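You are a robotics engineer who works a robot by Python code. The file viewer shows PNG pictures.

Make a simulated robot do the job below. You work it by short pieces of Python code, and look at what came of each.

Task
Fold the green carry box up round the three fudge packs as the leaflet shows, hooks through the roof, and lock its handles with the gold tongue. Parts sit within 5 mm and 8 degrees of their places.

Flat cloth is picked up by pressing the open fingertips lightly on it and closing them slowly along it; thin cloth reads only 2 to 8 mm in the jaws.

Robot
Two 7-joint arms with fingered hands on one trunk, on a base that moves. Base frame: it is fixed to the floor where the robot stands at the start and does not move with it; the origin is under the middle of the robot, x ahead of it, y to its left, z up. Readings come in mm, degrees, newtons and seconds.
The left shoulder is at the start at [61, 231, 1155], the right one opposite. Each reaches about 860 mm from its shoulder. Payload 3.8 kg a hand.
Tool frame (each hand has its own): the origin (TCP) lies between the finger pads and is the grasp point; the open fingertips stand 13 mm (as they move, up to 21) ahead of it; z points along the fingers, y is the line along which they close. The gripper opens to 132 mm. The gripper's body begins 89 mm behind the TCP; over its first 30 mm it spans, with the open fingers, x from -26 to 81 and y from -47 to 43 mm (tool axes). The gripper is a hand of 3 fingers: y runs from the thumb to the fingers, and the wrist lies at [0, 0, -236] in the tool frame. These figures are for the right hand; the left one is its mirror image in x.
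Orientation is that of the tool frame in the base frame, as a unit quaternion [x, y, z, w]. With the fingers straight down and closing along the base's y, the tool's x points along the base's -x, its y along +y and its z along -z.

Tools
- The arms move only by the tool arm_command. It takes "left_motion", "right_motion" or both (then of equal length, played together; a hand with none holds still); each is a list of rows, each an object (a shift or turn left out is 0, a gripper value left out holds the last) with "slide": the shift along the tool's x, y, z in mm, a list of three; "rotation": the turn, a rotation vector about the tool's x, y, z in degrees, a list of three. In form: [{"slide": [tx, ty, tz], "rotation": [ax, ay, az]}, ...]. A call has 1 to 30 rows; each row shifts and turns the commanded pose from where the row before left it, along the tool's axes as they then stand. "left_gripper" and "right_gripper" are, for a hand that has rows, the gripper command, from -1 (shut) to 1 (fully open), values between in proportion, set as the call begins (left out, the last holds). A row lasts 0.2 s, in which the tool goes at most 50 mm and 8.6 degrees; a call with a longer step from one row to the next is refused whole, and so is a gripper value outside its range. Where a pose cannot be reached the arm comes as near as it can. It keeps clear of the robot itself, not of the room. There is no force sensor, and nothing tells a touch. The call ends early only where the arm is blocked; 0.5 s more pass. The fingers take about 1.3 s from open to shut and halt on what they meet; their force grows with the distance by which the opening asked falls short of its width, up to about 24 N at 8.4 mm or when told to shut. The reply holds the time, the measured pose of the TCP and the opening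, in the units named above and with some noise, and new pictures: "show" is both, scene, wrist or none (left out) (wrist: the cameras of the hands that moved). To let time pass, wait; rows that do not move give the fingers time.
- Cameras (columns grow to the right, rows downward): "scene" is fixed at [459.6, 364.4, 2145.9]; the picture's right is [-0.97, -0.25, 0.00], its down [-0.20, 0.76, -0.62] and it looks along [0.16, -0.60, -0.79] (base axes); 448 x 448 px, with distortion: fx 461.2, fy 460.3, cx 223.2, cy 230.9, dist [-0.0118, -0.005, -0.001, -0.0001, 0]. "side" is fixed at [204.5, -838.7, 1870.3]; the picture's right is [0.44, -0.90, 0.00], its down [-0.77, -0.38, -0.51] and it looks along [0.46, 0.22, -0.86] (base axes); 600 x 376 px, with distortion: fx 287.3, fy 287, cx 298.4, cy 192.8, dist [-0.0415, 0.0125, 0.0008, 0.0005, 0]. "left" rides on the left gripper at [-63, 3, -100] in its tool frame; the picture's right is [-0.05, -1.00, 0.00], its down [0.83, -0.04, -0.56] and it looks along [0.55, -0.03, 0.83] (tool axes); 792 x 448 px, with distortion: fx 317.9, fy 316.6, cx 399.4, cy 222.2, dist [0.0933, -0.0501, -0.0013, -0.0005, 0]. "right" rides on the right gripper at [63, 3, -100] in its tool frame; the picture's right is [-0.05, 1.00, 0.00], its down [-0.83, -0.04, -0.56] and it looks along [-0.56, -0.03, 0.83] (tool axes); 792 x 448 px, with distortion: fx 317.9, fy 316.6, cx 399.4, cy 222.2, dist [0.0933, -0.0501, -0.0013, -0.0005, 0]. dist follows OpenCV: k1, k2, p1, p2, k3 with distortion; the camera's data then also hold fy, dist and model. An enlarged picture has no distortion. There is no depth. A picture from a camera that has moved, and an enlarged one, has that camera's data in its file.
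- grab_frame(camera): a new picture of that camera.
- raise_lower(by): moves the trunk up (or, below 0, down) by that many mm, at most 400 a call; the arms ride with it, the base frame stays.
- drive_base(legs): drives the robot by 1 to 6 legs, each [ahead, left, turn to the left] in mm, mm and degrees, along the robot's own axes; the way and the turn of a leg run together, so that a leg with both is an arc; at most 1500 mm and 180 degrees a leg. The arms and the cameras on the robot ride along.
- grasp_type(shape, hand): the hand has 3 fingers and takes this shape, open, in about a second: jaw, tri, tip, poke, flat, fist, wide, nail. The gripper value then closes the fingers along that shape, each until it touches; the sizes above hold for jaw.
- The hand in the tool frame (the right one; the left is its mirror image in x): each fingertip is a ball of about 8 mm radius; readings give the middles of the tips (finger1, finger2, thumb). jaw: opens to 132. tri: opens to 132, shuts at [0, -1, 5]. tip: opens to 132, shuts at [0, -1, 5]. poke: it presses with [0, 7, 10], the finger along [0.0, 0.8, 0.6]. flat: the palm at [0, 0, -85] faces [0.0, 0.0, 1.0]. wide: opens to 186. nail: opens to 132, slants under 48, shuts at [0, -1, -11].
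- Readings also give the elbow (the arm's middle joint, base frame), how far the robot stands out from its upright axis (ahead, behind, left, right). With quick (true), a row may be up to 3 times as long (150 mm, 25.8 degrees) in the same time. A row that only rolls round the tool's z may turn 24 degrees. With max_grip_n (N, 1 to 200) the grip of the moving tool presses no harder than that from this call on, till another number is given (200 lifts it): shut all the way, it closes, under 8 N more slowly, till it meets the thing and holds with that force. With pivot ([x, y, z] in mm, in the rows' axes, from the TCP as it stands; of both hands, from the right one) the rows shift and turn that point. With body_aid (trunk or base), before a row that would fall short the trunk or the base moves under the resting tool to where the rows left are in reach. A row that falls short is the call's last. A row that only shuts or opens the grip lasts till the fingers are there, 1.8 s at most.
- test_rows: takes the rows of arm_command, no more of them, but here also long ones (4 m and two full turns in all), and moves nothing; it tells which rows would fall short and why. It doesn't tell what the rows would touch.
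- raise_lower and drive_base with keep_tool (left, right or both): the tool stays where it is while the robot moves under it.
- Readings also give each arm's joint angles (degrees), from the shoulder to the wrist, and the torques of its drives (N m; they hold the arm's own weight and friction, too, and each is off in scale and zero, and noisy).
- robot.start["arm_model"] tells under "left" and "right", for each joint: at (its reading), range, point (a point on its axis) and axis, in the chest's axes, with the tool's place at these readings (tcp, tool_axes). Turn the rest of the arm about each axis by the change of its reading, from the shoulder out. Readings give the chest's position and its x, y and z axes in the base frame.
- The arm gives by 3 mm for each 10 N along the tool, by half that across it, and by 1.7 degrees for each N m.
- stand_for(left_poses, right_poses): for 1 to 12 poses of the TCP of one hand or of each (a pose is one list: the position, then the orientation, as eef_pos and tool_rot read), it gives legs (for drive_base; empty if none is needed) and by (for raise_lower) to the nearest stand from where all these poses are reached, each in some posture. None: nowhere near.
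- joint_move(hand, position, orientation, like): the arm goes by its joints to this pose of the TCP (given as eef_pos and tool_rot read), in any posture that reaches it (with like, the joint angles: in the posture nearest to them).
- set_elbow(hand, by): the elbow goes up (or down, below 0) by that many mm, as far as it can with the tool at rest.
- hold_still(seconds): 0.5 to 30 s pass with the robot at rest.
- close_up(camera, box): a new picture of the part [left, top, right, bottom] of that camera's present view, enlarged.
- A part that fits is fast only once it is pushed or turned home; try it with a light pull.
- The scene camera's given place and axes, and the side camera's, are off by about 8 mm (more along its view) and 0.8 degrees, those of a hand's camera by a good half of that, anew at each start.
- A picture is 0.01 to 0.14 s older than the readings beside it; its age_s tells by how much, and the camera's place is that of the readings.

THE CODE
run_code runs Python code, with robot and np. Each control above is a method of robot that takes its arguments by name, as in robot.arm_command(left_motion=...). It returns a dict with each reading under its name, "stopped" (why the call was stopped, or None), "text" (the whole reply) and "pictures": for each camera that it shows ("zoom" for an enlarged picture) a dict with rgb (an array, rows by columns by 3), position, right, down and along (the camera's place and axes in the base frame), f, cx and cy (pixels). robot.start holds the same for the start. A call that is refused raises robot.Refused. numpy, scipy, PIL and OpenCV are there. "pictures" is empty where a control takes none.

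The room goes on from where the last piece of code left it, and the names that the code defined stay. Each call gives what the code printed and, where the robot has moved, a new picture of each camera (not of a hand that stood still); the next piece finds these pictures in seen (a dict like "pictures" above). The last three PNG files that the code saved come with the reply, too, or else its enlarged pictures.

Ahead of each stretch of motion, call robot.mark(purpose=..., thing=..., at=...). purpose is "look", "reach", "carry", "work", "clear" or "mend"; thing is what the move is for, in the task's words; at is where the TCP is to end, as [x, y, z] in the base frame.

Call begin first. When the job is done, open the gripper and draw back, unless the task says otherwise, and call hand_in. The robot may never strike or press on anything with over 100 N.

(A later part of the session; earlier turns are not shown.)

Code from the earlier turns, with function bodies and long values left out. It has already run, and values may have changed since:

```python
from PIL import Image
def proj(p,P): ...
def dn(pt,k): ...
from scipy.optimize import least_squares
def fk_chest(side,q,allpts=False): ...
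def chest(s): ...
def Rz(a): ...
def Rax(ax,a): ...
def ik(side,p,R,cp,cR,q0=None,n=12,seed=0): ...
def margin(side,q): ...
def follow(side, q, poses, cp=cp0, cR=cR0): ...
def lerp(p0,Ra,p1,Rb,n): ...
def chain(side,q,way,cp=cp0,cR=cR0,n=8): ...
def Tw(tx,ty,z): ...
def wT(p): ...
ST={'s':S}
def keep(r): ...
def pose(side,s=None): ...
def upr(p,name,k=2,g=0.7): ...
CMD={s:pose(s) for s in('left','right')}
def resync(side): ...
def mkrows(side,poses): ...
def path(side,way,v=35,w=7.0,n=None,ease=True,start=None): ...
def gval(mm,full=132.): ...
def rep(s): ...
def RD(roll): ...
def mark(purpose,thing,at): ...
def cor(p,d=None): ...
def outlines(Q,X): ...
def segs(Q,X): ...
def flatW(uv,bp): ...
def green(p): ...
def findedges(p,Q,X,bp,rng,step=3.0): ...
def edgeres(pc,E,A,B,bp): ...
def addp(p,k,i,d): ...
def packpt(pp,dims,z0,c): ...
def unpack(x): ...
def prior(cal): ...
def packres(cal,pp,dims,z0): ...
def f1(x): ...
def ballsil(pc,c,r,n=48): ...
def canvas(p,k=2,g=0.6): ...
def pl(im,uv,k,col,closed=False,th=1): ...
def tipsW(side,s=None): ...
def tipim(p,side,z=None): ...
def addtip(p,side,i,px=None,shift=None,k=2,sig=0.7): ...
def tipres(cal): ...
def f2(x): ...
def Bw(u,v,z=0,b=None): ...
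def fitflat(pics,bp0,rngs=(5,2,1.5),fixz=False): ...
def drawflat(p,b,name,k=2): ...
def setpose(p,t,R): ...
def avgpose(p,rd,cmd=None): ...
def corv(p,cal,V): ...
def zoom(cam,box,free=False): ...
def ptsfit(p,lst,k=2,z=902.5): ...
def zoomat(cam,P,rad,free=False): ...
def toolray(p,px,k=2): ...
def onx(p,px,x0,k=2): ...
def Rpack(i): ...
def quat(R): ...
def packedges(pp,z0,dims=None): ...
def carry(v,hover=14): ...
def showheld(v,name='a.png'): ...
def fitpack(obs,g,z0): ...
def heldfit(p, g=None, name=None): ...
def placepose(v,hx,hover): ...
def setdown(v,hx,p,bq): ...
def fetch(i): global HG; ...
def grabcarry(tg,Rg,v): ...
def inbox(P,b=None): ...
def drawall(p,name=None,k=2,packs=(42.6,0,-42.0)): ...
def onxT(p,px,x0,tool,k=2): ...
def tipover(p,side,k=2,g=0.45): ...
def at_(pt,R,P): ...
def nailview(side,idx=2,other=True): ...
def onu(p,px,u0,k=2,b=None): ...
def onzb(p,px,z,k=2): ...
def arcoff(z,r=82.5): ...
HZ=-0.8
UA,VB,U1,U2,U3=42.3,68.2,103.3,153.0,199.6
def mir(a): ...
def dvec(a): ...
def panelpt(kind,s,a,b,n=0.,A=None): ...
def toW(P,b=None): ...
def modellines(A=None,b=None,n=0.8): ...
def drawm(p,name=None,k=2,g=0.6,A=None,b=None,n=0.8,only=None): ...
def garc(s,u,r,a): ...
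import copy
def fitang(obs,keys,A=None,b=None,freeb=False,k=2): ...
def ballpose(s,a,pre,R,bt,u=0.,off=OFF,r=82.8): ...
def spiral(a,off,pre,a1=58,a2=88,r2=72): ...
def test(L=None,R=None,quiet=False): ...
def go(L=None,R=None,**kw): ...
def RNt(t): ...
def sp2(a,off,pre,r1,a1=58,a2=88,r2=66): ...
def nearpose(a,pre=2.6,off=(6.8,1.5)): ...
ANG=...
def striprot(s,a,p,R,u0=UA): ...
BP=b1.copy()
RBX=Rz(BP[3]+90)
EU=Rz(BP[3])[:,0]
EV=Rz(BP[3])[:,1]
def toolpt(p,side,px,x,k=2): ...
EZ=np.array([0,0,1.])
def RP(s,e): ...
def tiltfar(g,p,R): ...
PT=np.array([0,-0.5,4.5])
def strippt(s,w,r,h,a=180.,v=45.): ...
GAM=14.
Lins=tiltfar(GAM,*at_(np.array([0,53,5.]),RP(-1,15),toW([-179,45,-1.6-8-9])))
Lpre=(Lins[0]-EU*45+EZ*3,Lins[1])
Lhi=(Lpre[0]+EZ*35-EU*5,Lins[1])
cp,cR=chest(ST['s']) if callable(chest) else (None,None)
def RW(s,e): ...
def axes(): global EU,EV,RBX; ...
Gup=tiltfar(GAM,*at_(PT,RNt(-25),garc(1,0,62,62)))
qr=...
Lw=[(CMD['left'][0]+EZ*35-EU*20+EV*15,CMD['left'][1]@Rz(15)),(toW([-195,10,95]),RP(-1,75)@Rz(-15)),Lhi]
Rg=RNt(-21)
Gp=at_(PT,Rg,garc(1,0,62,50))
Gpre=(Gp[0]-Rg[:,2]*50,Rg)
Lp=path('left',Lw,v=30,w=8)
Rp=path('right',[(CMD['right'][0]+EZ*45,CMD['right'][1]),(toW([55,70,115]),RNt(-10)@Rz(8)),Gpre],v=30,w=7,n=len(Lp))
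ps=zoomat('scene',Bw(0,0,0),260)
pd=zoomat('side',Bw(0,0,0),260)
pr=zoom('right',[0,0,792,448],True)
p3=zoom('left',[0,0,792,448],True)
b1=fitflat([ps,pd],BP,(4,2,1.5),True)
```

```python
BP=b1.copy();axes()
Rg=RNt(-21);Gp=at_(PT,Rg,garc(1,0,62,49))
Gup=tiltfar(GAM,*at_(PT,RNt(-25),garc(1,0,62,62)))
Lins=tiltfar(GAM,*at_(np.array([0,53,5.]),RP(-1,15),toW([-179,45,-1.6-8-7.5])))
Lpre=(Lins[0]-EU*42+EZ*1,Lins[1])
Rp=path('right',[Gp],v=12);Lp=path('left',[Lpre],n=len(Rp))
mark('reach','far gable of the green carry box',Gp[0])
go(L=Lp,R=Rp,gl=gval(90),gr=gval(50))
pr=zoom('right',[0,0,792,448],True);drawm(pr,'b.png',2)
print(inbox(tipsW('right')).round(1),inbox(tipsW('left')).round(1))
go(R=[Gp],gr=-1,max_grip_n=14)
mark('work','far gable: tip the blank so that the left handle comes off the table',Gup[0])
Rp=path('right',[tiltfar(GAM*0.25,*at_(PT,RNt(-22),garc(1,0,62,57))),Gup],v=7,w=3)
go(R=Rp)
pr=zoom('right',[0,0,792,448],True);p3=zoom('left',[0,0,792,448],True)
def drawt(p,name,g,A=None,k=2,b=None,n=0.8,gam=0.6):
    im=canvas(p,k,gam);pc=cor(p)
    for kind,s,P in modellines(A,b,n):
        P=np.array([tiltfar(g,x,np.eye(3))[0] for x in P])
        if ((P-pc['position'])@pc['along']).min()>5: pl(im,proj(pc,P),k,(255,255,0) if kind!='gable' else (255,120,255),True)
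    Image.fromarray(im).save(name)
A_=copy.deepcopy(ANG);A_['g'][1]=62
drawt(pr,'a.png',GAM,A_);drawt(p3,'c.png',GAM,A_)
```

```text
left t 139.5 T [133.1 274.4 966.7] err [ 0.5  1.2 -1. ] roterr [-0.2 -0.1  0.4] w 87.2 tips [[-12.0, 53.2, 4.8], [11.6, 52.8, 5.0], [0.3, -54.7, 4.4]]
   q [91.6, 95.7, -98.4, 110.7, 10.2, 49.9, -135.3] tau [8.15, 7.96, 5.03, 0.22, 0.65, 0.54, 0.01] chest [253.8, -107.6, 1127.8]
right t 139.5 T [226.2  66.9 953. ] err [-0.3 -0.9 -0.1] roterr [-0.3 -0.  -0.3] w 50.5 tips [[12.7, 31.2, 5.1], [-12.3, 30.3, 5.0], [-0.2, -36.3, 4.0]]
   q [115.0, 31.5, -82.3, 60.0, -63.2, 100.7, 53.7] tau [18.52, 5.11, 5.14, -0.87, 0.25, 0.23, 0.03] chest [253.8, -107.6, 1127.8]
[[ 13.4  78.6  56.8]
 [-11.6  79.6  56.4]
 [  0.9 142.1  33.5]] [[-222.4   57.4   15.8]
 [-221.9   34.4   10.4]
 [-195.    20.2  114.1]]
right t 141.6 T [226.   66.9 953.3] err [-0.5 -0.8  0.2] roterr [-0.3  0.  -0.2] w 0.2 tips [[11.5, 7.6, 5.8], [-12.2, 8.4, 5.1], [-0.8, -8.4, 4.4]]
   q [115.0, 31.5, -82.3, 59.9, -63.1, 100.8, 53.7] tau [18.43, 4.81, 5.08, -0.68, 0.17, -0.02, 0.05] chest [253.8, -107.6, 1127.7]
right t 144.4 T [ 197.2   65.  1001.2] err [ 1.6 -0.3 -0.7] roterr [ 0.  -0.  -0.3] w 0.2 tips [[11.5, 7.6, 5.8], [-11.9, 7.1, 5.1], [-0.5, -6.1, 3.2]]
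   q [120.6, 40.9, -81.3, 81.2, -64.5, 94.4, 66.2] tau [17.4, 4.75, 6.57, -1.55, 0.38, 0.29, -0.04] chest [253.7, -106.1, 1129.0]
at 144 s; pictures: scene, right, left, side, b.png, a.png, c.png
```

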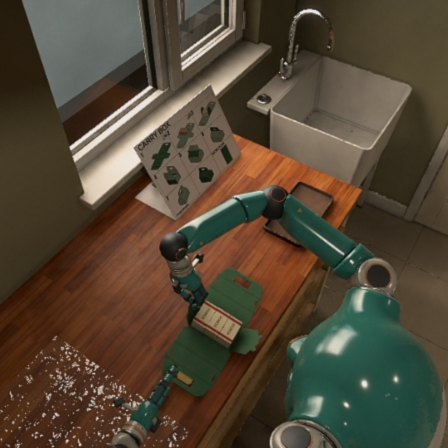

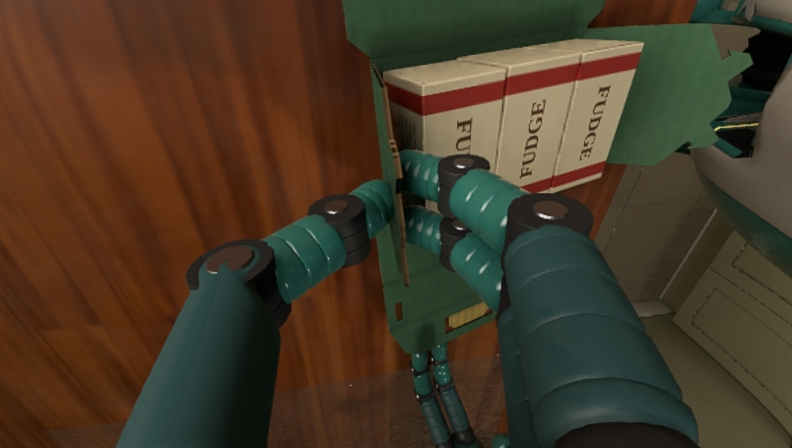

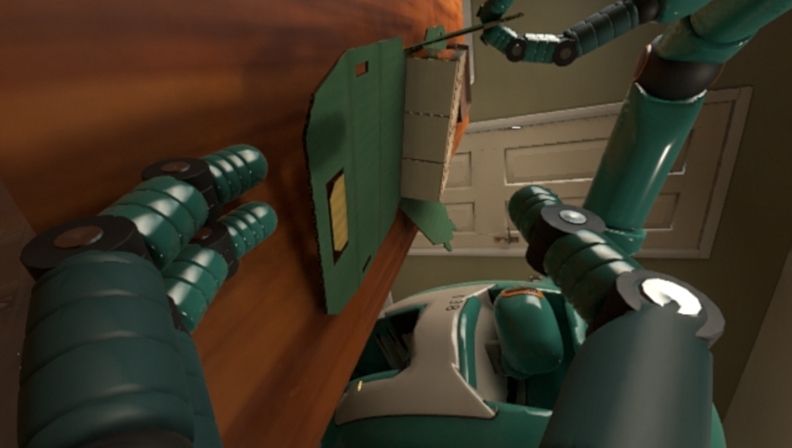

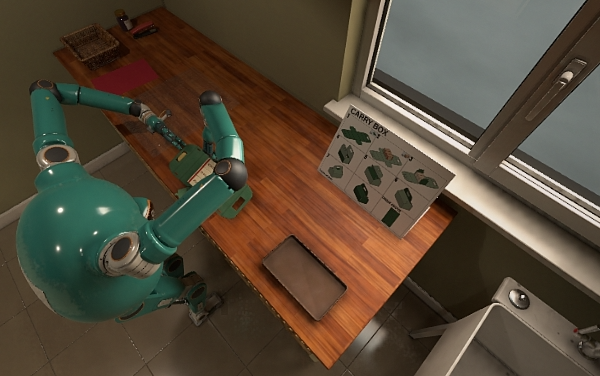

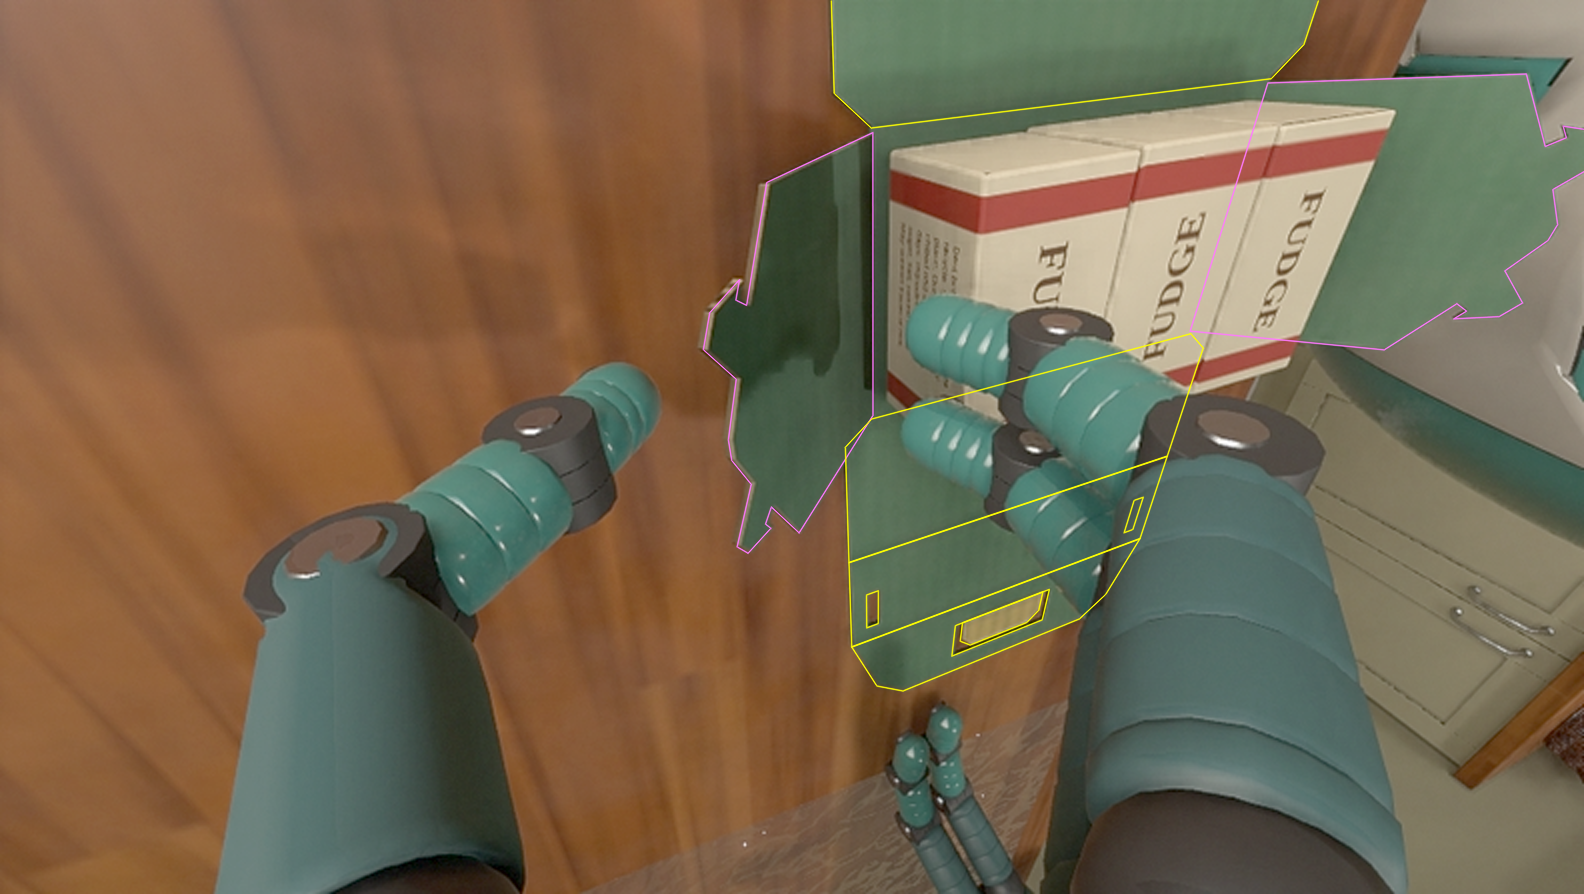

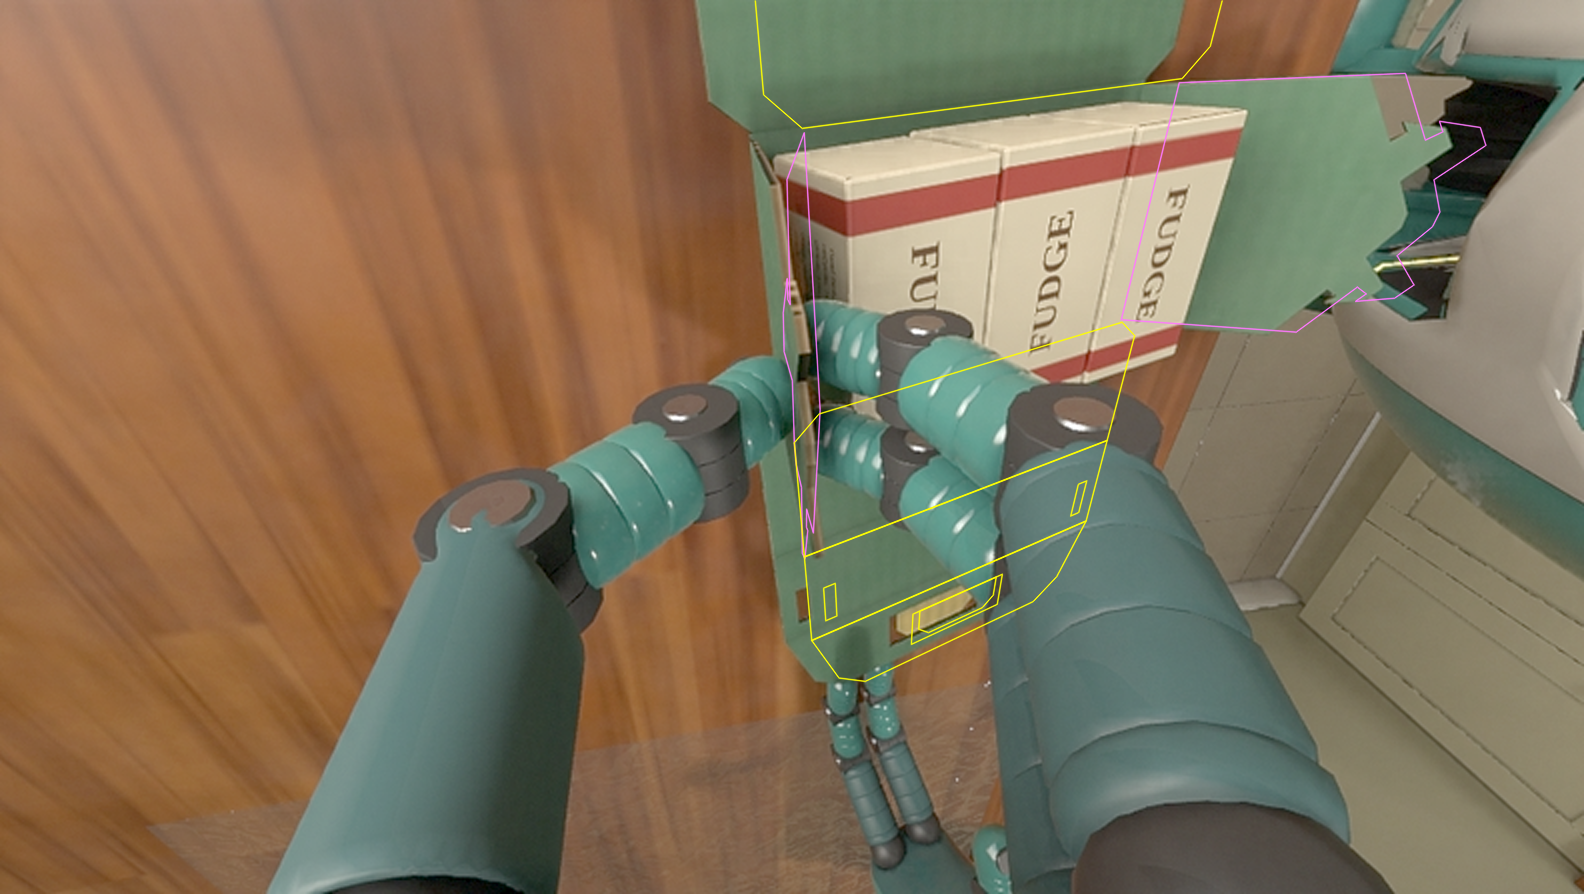

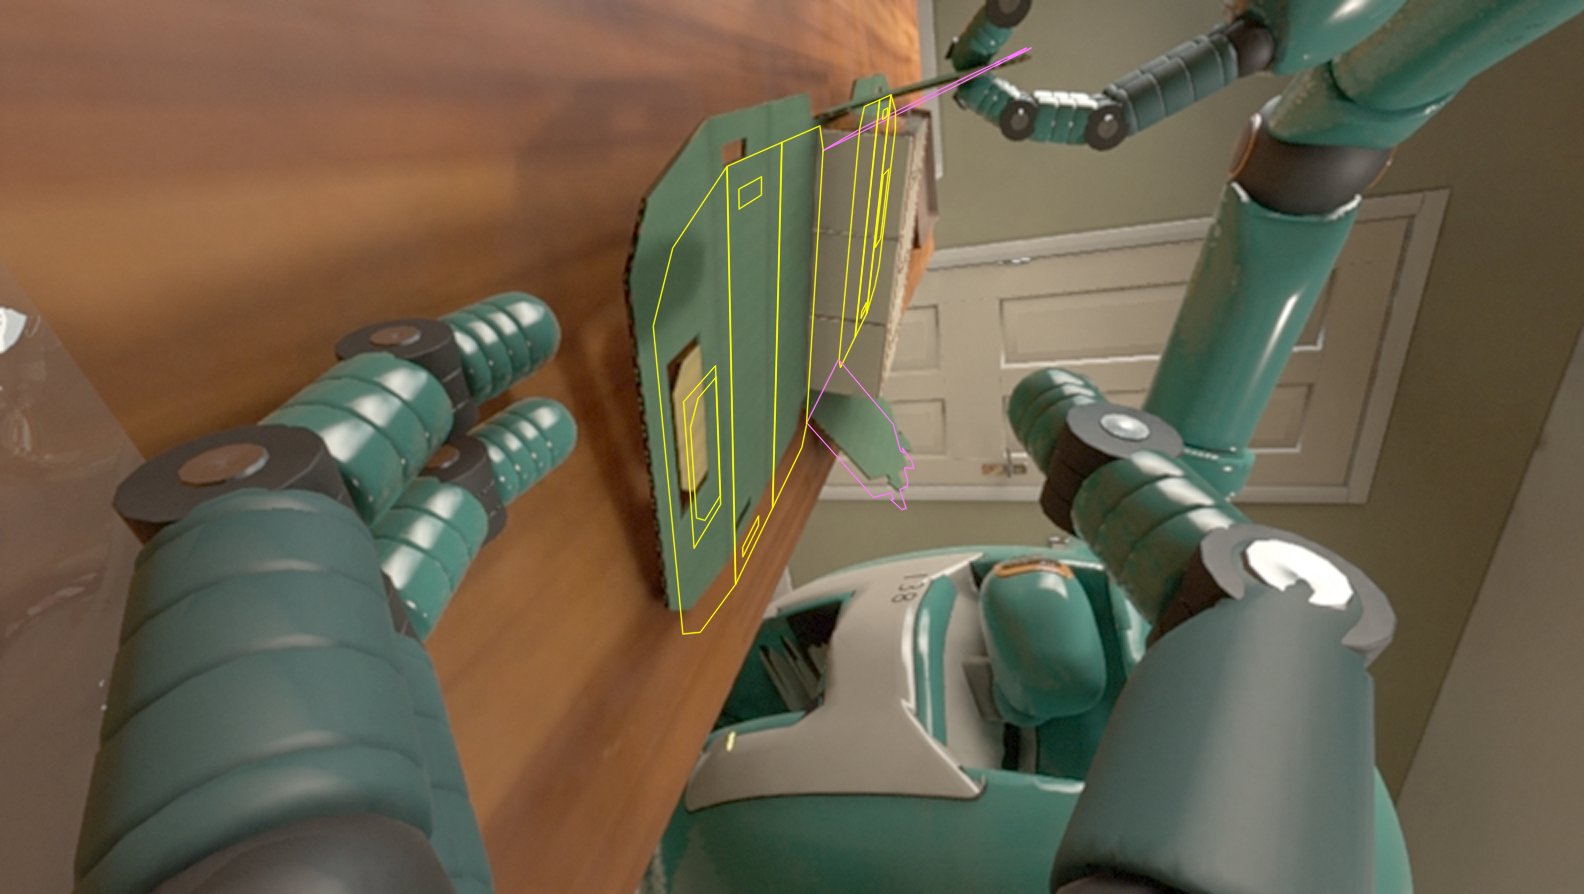

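```python
def fitgen(obs,keys,A=None,b=None,g=0.,freeg=True,k=2):
    """as fitang, with the box free in the plane and tipped by g about its near edge"""
    A=copy.deepcopy(A or ANG);b0=(BP if b is None else b).copy()
    def setx(x):
        for kk,v in zip(keys,x):
            if kk=='t': A['t']=float(v)
            else: A[kk[0]][kk[1]]=float(v)
        bb=b0.copy();bb[[0,1,3]]+=x[len(keys):len(keys)+3]
        return bb,(x[-1] if freeg else g)
    def f(x):
        bb,gg=setx(x);r=[]
        for p,px,kind,s,a,b_,n in obs:
            Pb=panelpt(kind,s,a,b_,n,A)[0] if kind!='base' else np.array([a,b_,HZ+n])
            o=np.array([0,-77.8,-1.6]);P=toW(o+Rax([1,0,0],gg)@(Pb-o),bb);pc=cor(p)
            r.append((proj(pc,P)-dn(px,k))*((P-pc['position'])@pc['along'])/pc['f'])
        return np.r_[np.concatenate(r),x[len(keys):len(keys)+3]*[.02,.02,.05],0.01*(x[-1]-g)]
    x0=[A['t'] if kk=='t' else A[kk[0]][kk[1]] for kk in keys]+[0,0,0,g]
    s_=least_squares(f,np.array(x0,float));bb,gg=setx(s_.x)
    print(dict(zip(keys,s_.x.round(1))),'db',inbox(bb[:3],b0).round(1),(bb[3]-b0[3]).round(2),'tip',round(gg,1),'res mm',s_.fun[:-4].round(1))
    return A,bb,gg
obs=[(pr,(710,100),'wall',1,50.5,77.8,.8),(pr,(750,133),'wall',1,42.3,68.2,.8),(pr,(1146,81),'wall',1,42.3,-68.2,.8),(pr,(1176,46),'wall',1,50.5,-77.8,.8),
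(p3,(708,118),'roof',-1,153,77.8,.8),(p3,(808,94),'wall',-1,50.5,77.8,.8),(p3,(646,203),'handle',-1,187.4,65.9,.8),(p3,(633,283),'handle',-1,199.6,52,.8),(p3,(672,609),'handle',-1,199.6,-52,.8),
(p3,(723,141),'roof',-1,144.3,70.7,.8),(p3,(747,161),'roof',-1,124.3,65.4,.8),(pr,(1371,75),'gable',-1,41.2,127,.8),(pr,(1297,331),'gable',-1,-41.2,127,.8)]
A_,b1,g1=fitgen(obs,[('g',-1)],A_,g=14)
BPold=BP.copy();BP=b1.copy();axes()
A_['g'][1]=72
def packbox(vc,uc=0):
    return np.array([[uc+a*36.9,vc+b*20.45,c*40.7] for c in(0,1) for a,b in((1,1),(1,-1),(-1,-1),(-1,1))])
def drawt(p,name,g,A=None,k=2,b=None,n=0.8,gam=0.6,packs=None,only=None):
    im=canvas(p,k,gam);pc=cor(p)
    for kind,s,P in modellines(A,b,n):
        if only and (kind,s) not in only: continue
        P=np.array([tiltfar(g,x,np.eye(3))[0] for x in P])
        if ((P-pc['position'])@pc['along']).min()>5: pl(im,proj(pc,P),k,(255,255,0) if kind!='gable' else (255,120,255),True)
    for vc in packs or []:
        P=np.array([tiltfar(g,toW(x),np.eye(3))[0] for x in packbox(vc)])
        for idx in([0,1,2,3],[4,5,6,7],[0,1,5,4],[2,3,7,6]): pl(im,proj(pc,P[idx]),k,(0,120,255),True)
    Image.fromarray(im).save(name)
drawt(pr,'a.png',g1,A_,packs=[42.6,1,-41]);drawt(p3,'b.png',g1,A_,packs=[42.6,1,-41])
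ps=zoomat('scene',Bw(0,0,20),130);drawt(ps,'c.png',g1,A_,packs=[42.6,1,-41])
```

```text
{('g', -1): np.float64(49.5)} db [ 0.5 11.4  0. ] 0.63 tip 13.1 res mm [ 0.1 -0.1  0.5 -0.2  0.9 -1.4  0.4 -0.8 -0.1  1.4  0.2  0.   0.8 -0.  -0.5  0.1  0.7  0.2 -0.4  2.3 -0.2 -0.6  2.2 -1.3 -8.3  2.2]
at 144 s; pictures: a.png, b.png, c.png
```

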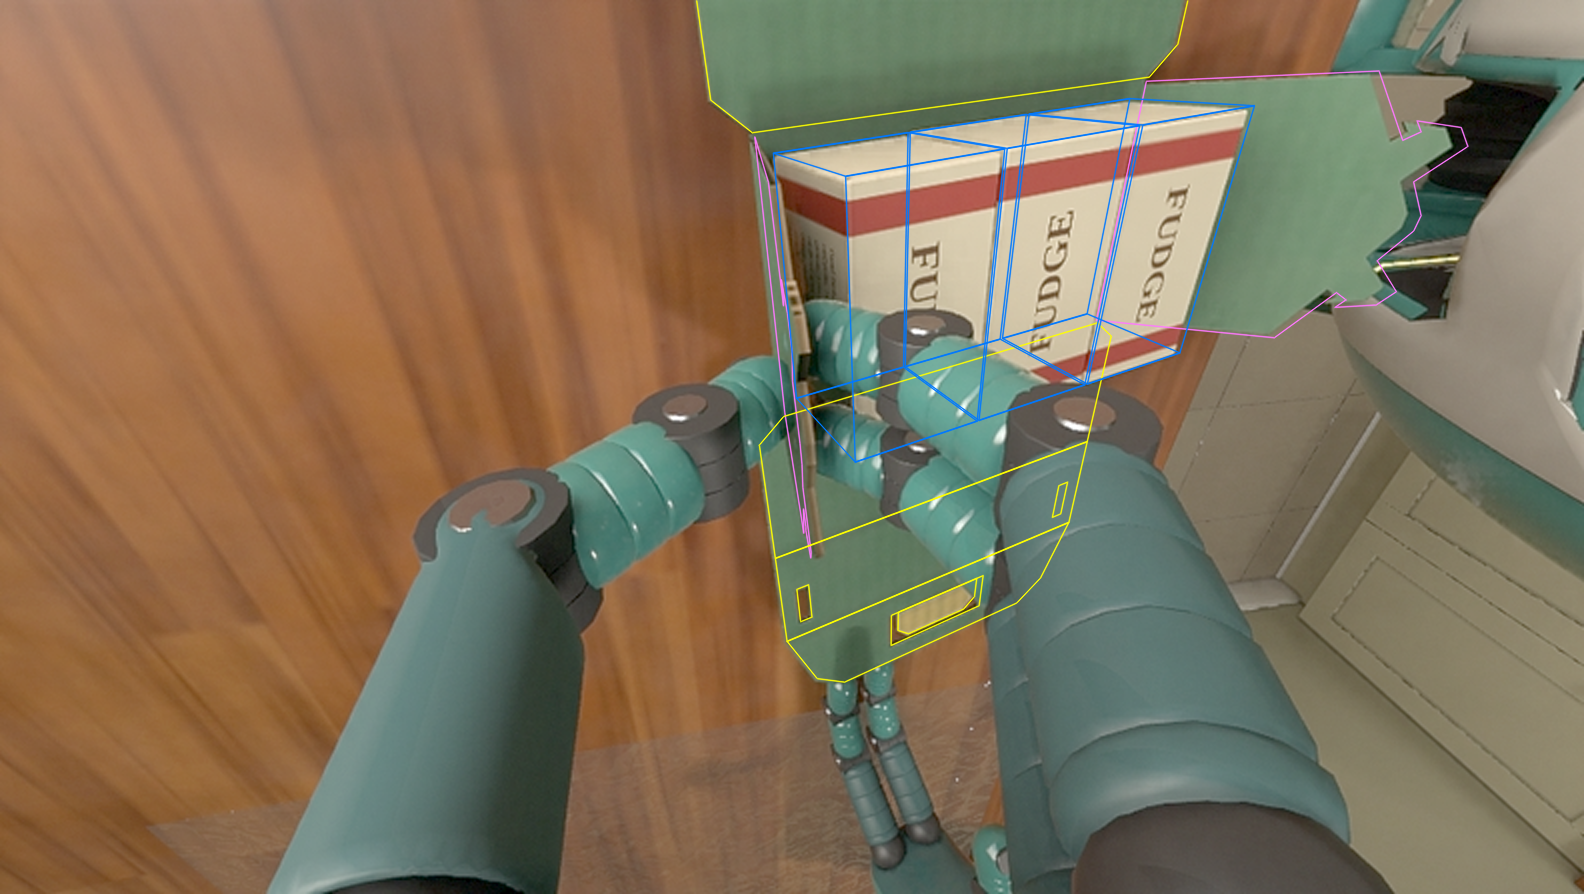

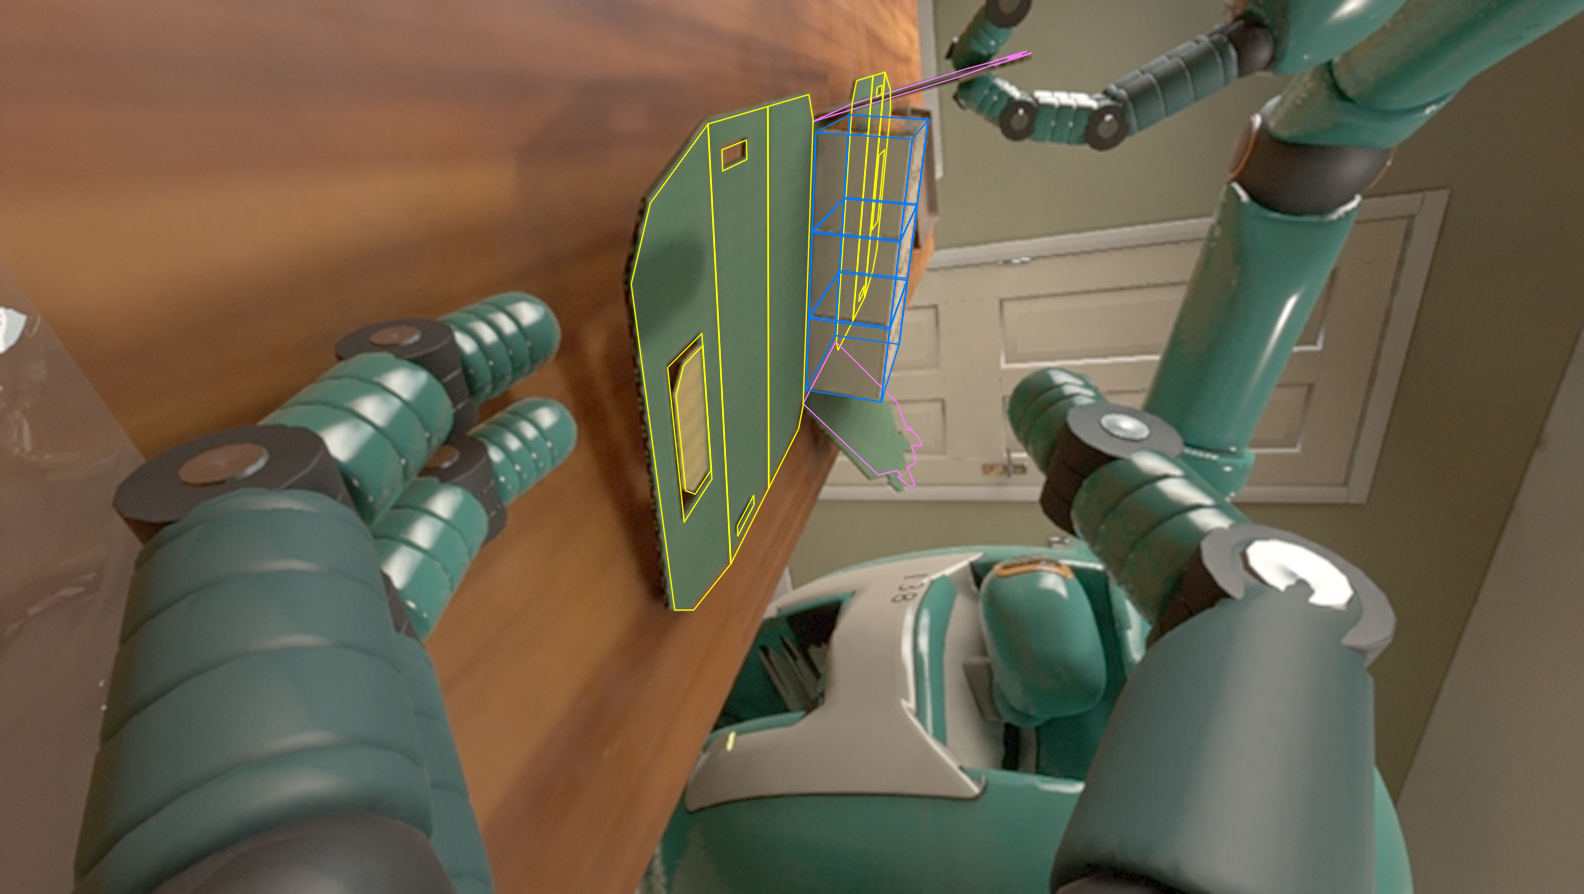

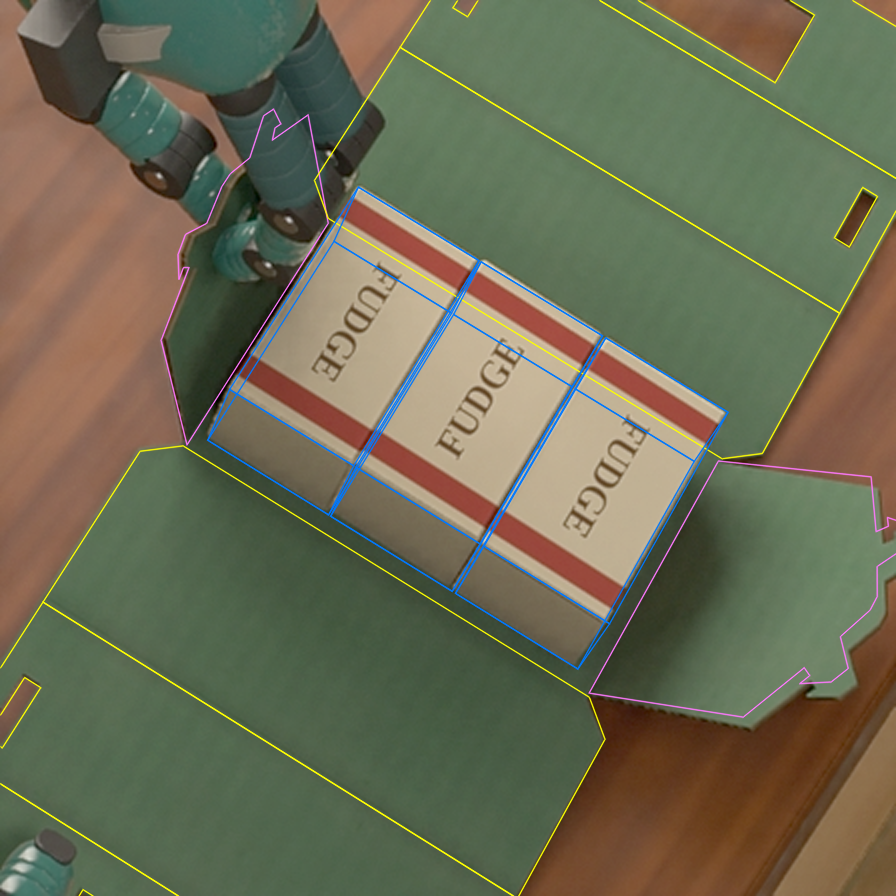

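```python
GAM=g1;ANG['g'][-1]=44.
Lins=tiltfar(GAM,*at_(np.array([0,53,5.]),RP(-1,15),toW([-184,45,-1.6-13.5])))
Lmid=(Lins[0]-EU*24-EV*2,Lins[1])
print(inbox(Lins[0]+Lins[1]@[12,53,5]),inbox(Lins[0]+Lins[1]@[-12,53,5]))
mark('reach','left handle of the green carry box',Lins[0])
go(L=path('left',[Lmid,Lins],v=9))
p3=zoom('left',[0,0,792,448],True);drawt(p3,'a.png',GAM,A_)
go(L=[Lins],gl=-1,max_grip_n=22)
def untilt(g,P): return tiltfar(-g,P,np.eye(3))[0]
c=inbox(untilt(GAM,Lins[0]+Lins[1]@PT));print(c,np.degrees(np.arctan2(c[2]+.8,-c[0]-UA)),np.hypot(c[2]+.8,-c[0]-UA)+UA)
for k_ in 'wrh': A_[k_][-1]=15.
p3=zoom('left',[0,0,792,448],True);drawt(p3,'b.png',GAM,A_)
ps=zoomat('scene',Bw(-80,0,20),150);drawt(ps,'c.png',GAM,A_)
```

```text
[-184.     33.17   10.4 ] [-184.     56.55   15.84]
left t 146.1 T [145.8 237.1 966.7] err [ 0.2  0.2 -0.2] roterr [-0.1  0.2 -0.1] w 87.9 tips [[-12.0, 53.2, 4.8], [11.6, 52.8, 5.0], [0.3, -54.7, 4.4]]
   q [91.8, 90.9, -96.7, 111.7, 10.8, 44.0, -133.2] tau [8.62, 8.08, 5.1, 0.13, 0.62, 0.44, -0.05] chest [253.8, -106.3, 1129.0]
left t 150.2 T [145.7 237.  966.5] err [ 0.1  0.1 -0.4] roterr [-0.2  0.2 -0.1] w 0.2 tips [[-12.6, 5.9, 4.6], [11.6, 5.8, 4.7], [0.0, -8.1, 2.6]]
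   q [91.8, 90.9, -96.7, 111.8, 10.8, 44.0, -133.2] tau [9.55, 8.25, 5.42, 0.12, 0.87, 0.53, 0.01] chest [253.7, -106.4, 1129.0]
[-170.64   45.     36.71] 16.291085644931293 176.00452120439064
at 150 s; pictures: scene, left, side, a.png, b.png, c.png
```

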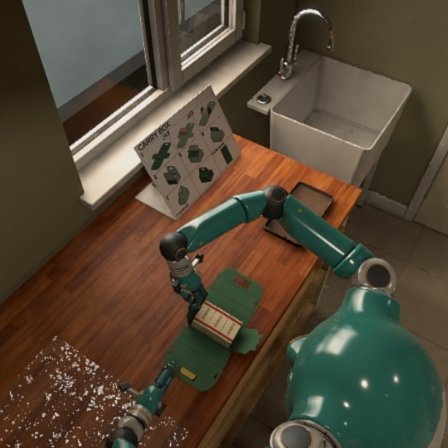

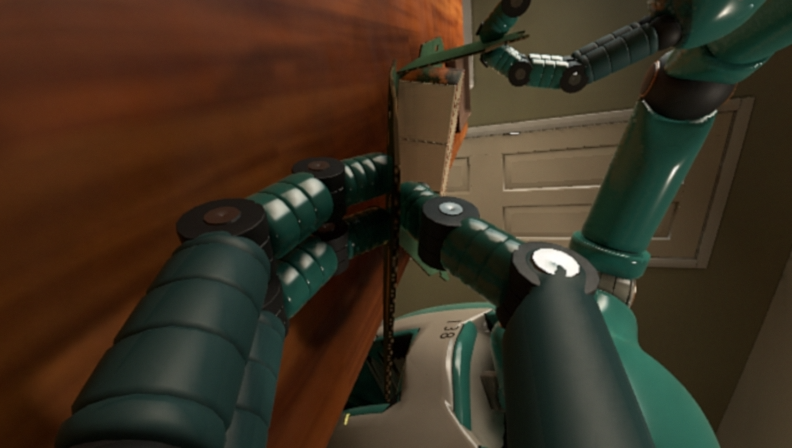

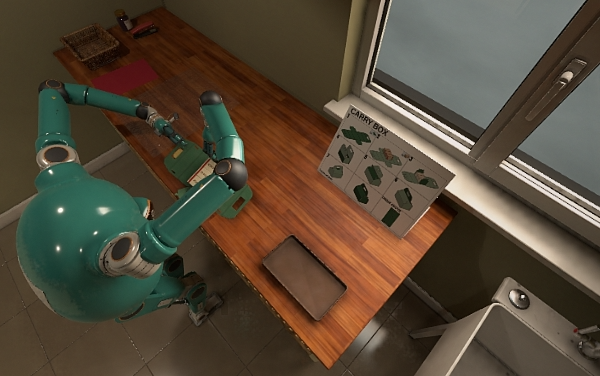

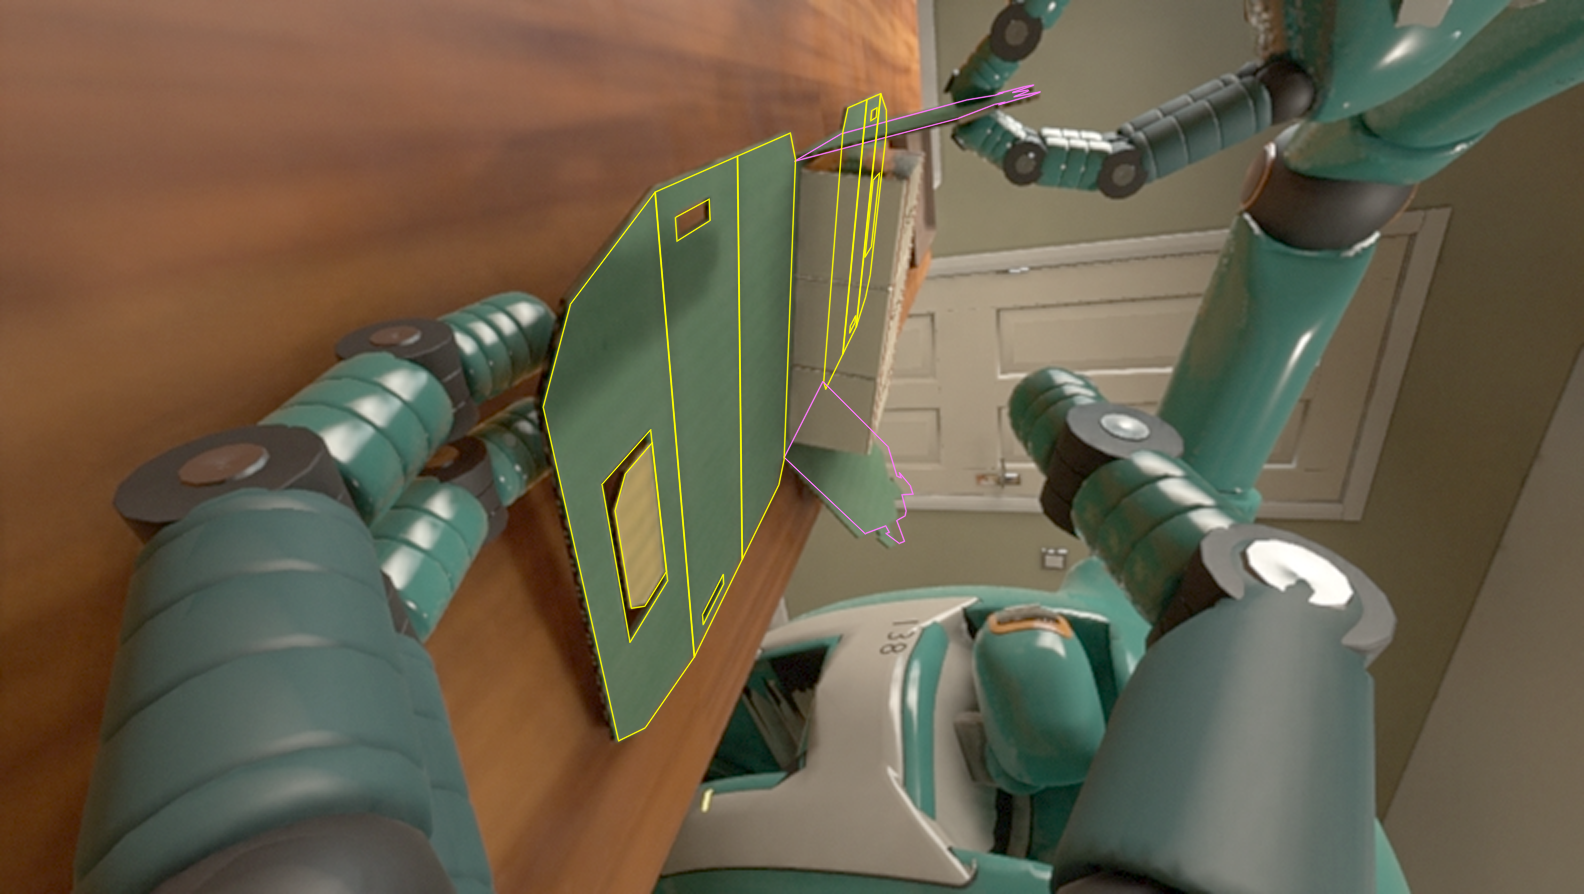

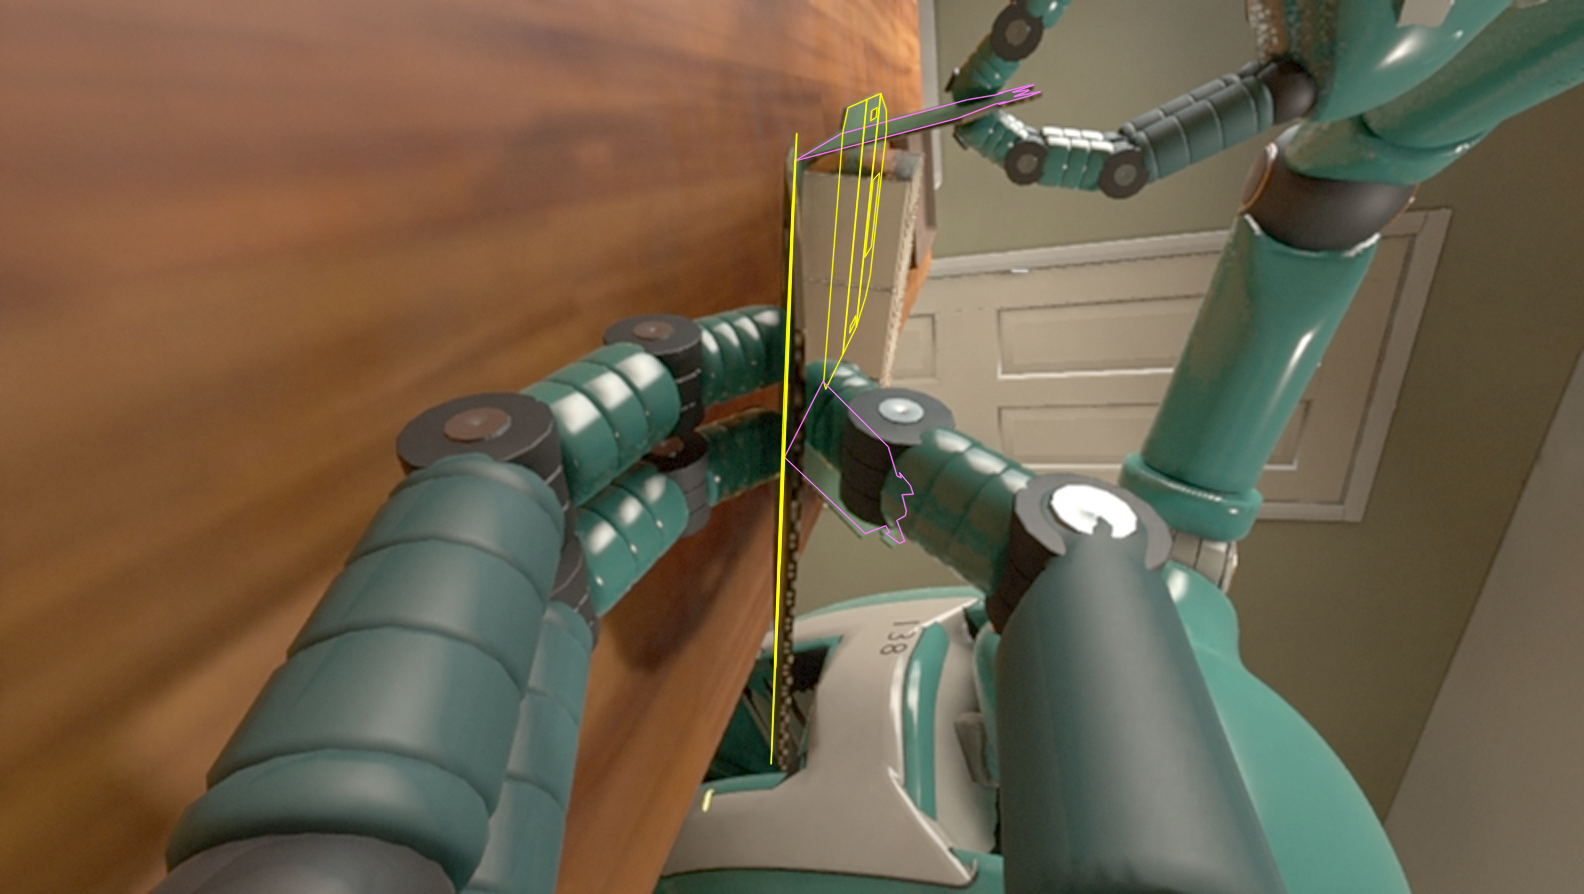

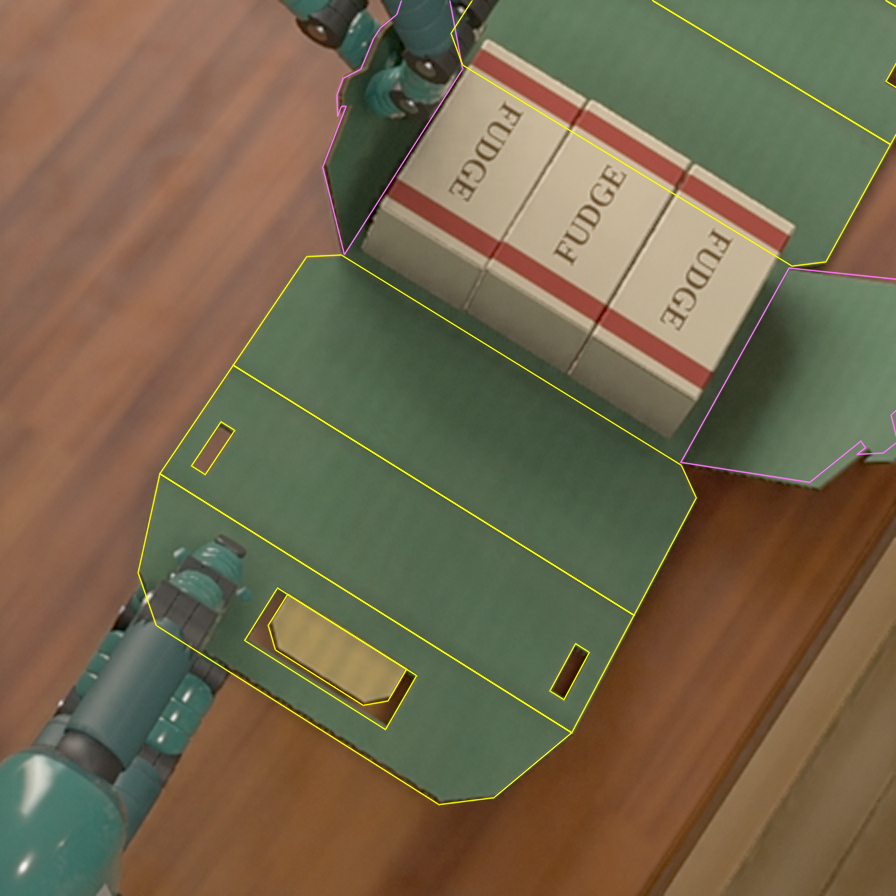

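```python
L0=CMD['left'];R0c=CMD['right'];pin=R0c[0]+R0c[1]@PT
fr=np.array([.08,.22,.4,.58,.76,.9,.97,1.])
Lp=[tiltfar(-GAM*f,*L0) for f in fr]
Rp=[at_(PT,RNt(-11-3*f),tiltfar(-GAM*f,pin,np.eye(3))[0]) for f in fr]
print(inbox(Rp[-1][0]),inbox(Lp[-1][0]))
def RWr(tilt,roll,t0=0): return Rax(EV,tilt)@RNt(t0)@Rz(roll)
Pw=toW([92,18,30])
way=[(Rp[-1][0]+EZ*22+EV*8,Rp[-1][1]),(Rp[-1][0]+EZ*55+EV*5+EU*15,RWr(8,0,-12)),(toW([70,60,135]),RWr(38,35,-5)),(toW([115,35,115]),RWr(58,100)),(toW([115,22,65]),RWr(65,160)),(Pw,RWr(65,180))]
Rt=path('right',way,v=30,w=8.2,start=Rp[-1])
print(len(Rt),test(None,Rp+Rt))
cp,cR=chest(ST['s'])
Q_=follow('right',ST['s']['right_joint angles'],Rp+Rt,cp,cR)
for (q,e),(p,R) in list(zip(Q_,Rp+Rt))[7::3]: print(q.round(0),round(e,1),inbox(p).round(0),'low',min(inbox(p+R@np.array(x))[2] for x in([12,50,5],[-12,50,5],[0,-50,5],[81,0,-100])).round(0))
```

```text
[ 0.21 85.9  63.72] [-175.11   45.     37.39]
every row is in reach
28 True
[122.  37. -91.  74. -59.  90.  58.] 0.0 [ 0. 86. 64.] low 47.0
[125.  46. -89.  78. -55.  88.  55.] 0.0 [ 16.  91. 119.] low 104.0
[121.  63. -86.  92. -48.  75.  67.] 0.0 [ 48.  74. 132.] low 113.0
[115.  76. -85. 103. -41.  62.  78.] 0.0 [ 74.  58. 135.] low 108.0
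[112.  82. -87. 105. -33.  59.  90.] 0.0 [ 95.  48. 130.] low 93.0
[108.  88. -89. 109. -25.  53. 102.] 0.0 [111.  39. 122.] low 78.0
[106.  91. -92. 112. -19.  47. 116.] 0.0 [116.  32. 111.] low 68.0
[105.  91. -97. 112. -13.  46. 131.] 0.0 [116.  26.  94.] low 59.0
[ 105.   90. -102.  113.   -6.   44.  144.] 0.0 [115.  22.  70.] low 49.0
[ 107.   85. -110.  113.    2.   38.  155.] 0.0 [96. 19. 35.] low 25.0
at 150 s; pictures: scene, side
```

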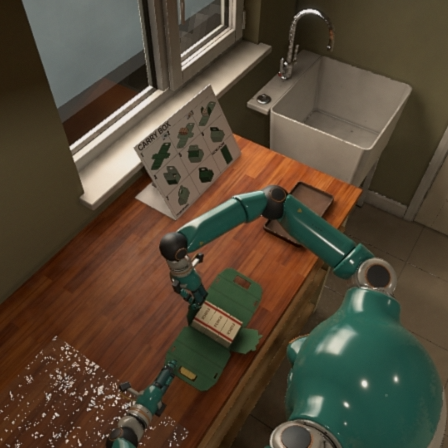

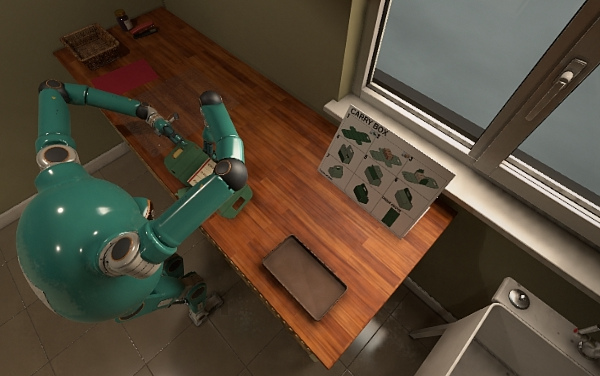

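```python
mark('work','green carry box: lay the blank flat again',Rp[-1][0])
go(L=Lp,R=Rp)
mark('reach','both gables of the green carry box',Pw)
go(R=[Rp[-1]]+Rt,gr=gval(60))
keep(robot.grasp_type(shape='wide',hand='right'));rep('right')
ps=zoomat('scene',Bw(0,0,20),230);pd=zoomat('side',Bw(0,0,20),230);pr=zoom('right',[0,0,792,448],True)
for k_ in 'wrh': ANG[k_][-1]=16.
ANG['g'][1]=45.
drawm(ps,'a.png');drawm(pd,'b.png');drawm(pr,'c.png')
```

```text
left t 152.1 T [158.  238.9 939.4] err [ 0.5  0.9 -0.7] roterr [-0.3 -0.  -0.2] w 0.2 tips [[-12.6, 5.9, 4.6], [11.6, 5.8, 4.7], [0.0, -8.1, 2.6]]
   q [91.8, 85.3, -99.3, 104.2, 10.1, 49.2, -121.9] tau [9.73, 7.63, 5.23, 0.45, 0.72, 0.89, -0.01] chest [253.8, -106.2, 1129.0]
right t 152.1 T [214.8  67.1 967.2] err [1.  0.1 0.8] roterr [ 0.1 -0.2 -0.2] w 0.2 tips [[12.0, 5.4, 5.8], [-11.9, 7.1, 5.1], [0.0, -6.7, 3.6]]
   q [117.1, 37.4, -82.6, 74.2, -65.6, 94.3, 60.7] tau [18.12, 5.13, 5.9, -1.04, 0.07, 0.06, 0.0] chest [253.8, -106.2, 1129.0]
right t 159.5 T [156.1 -30.6 932.5] err [ 1.7 -0.1 -0.2] roterr [ 0.2 -0.   0.1] w 59.6 tips [[12.3, 37.8, 4.6], [-12.1, 37.9, 5.1], [0.3, -39.2, 3.7]]
   q [91.9, 85.4, -92.3, 113.0, -9.3, 38.1, 167.7] tau [10.68, 5.61, 5.76, 0.46, 0.42, 0.08, -0.02] chest [253.8, -106.2, 1129.1]
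right t 160.4 T [156.  -31.  932.5] err [ 1.7 -0.5 -0.2] roterr [ 0.  -0.2  0.1] w 150.9 tips [[11.8, 99.9, -11.1], [-11.7, 100.8, -10.3], [0.3, -95.9, -10.1]]
   q [91.9, 85.4, -92.3, 113.1, -9.4, 38.1, 167.6] tau [11.18, 5.54, 5.95, 0.17, 0.52, 0.12, -0.02] chest [253.7, -106.2, 1129.1]
at 161 s; pictures: scene, right, left, side, a.png, b.png, c.png
```

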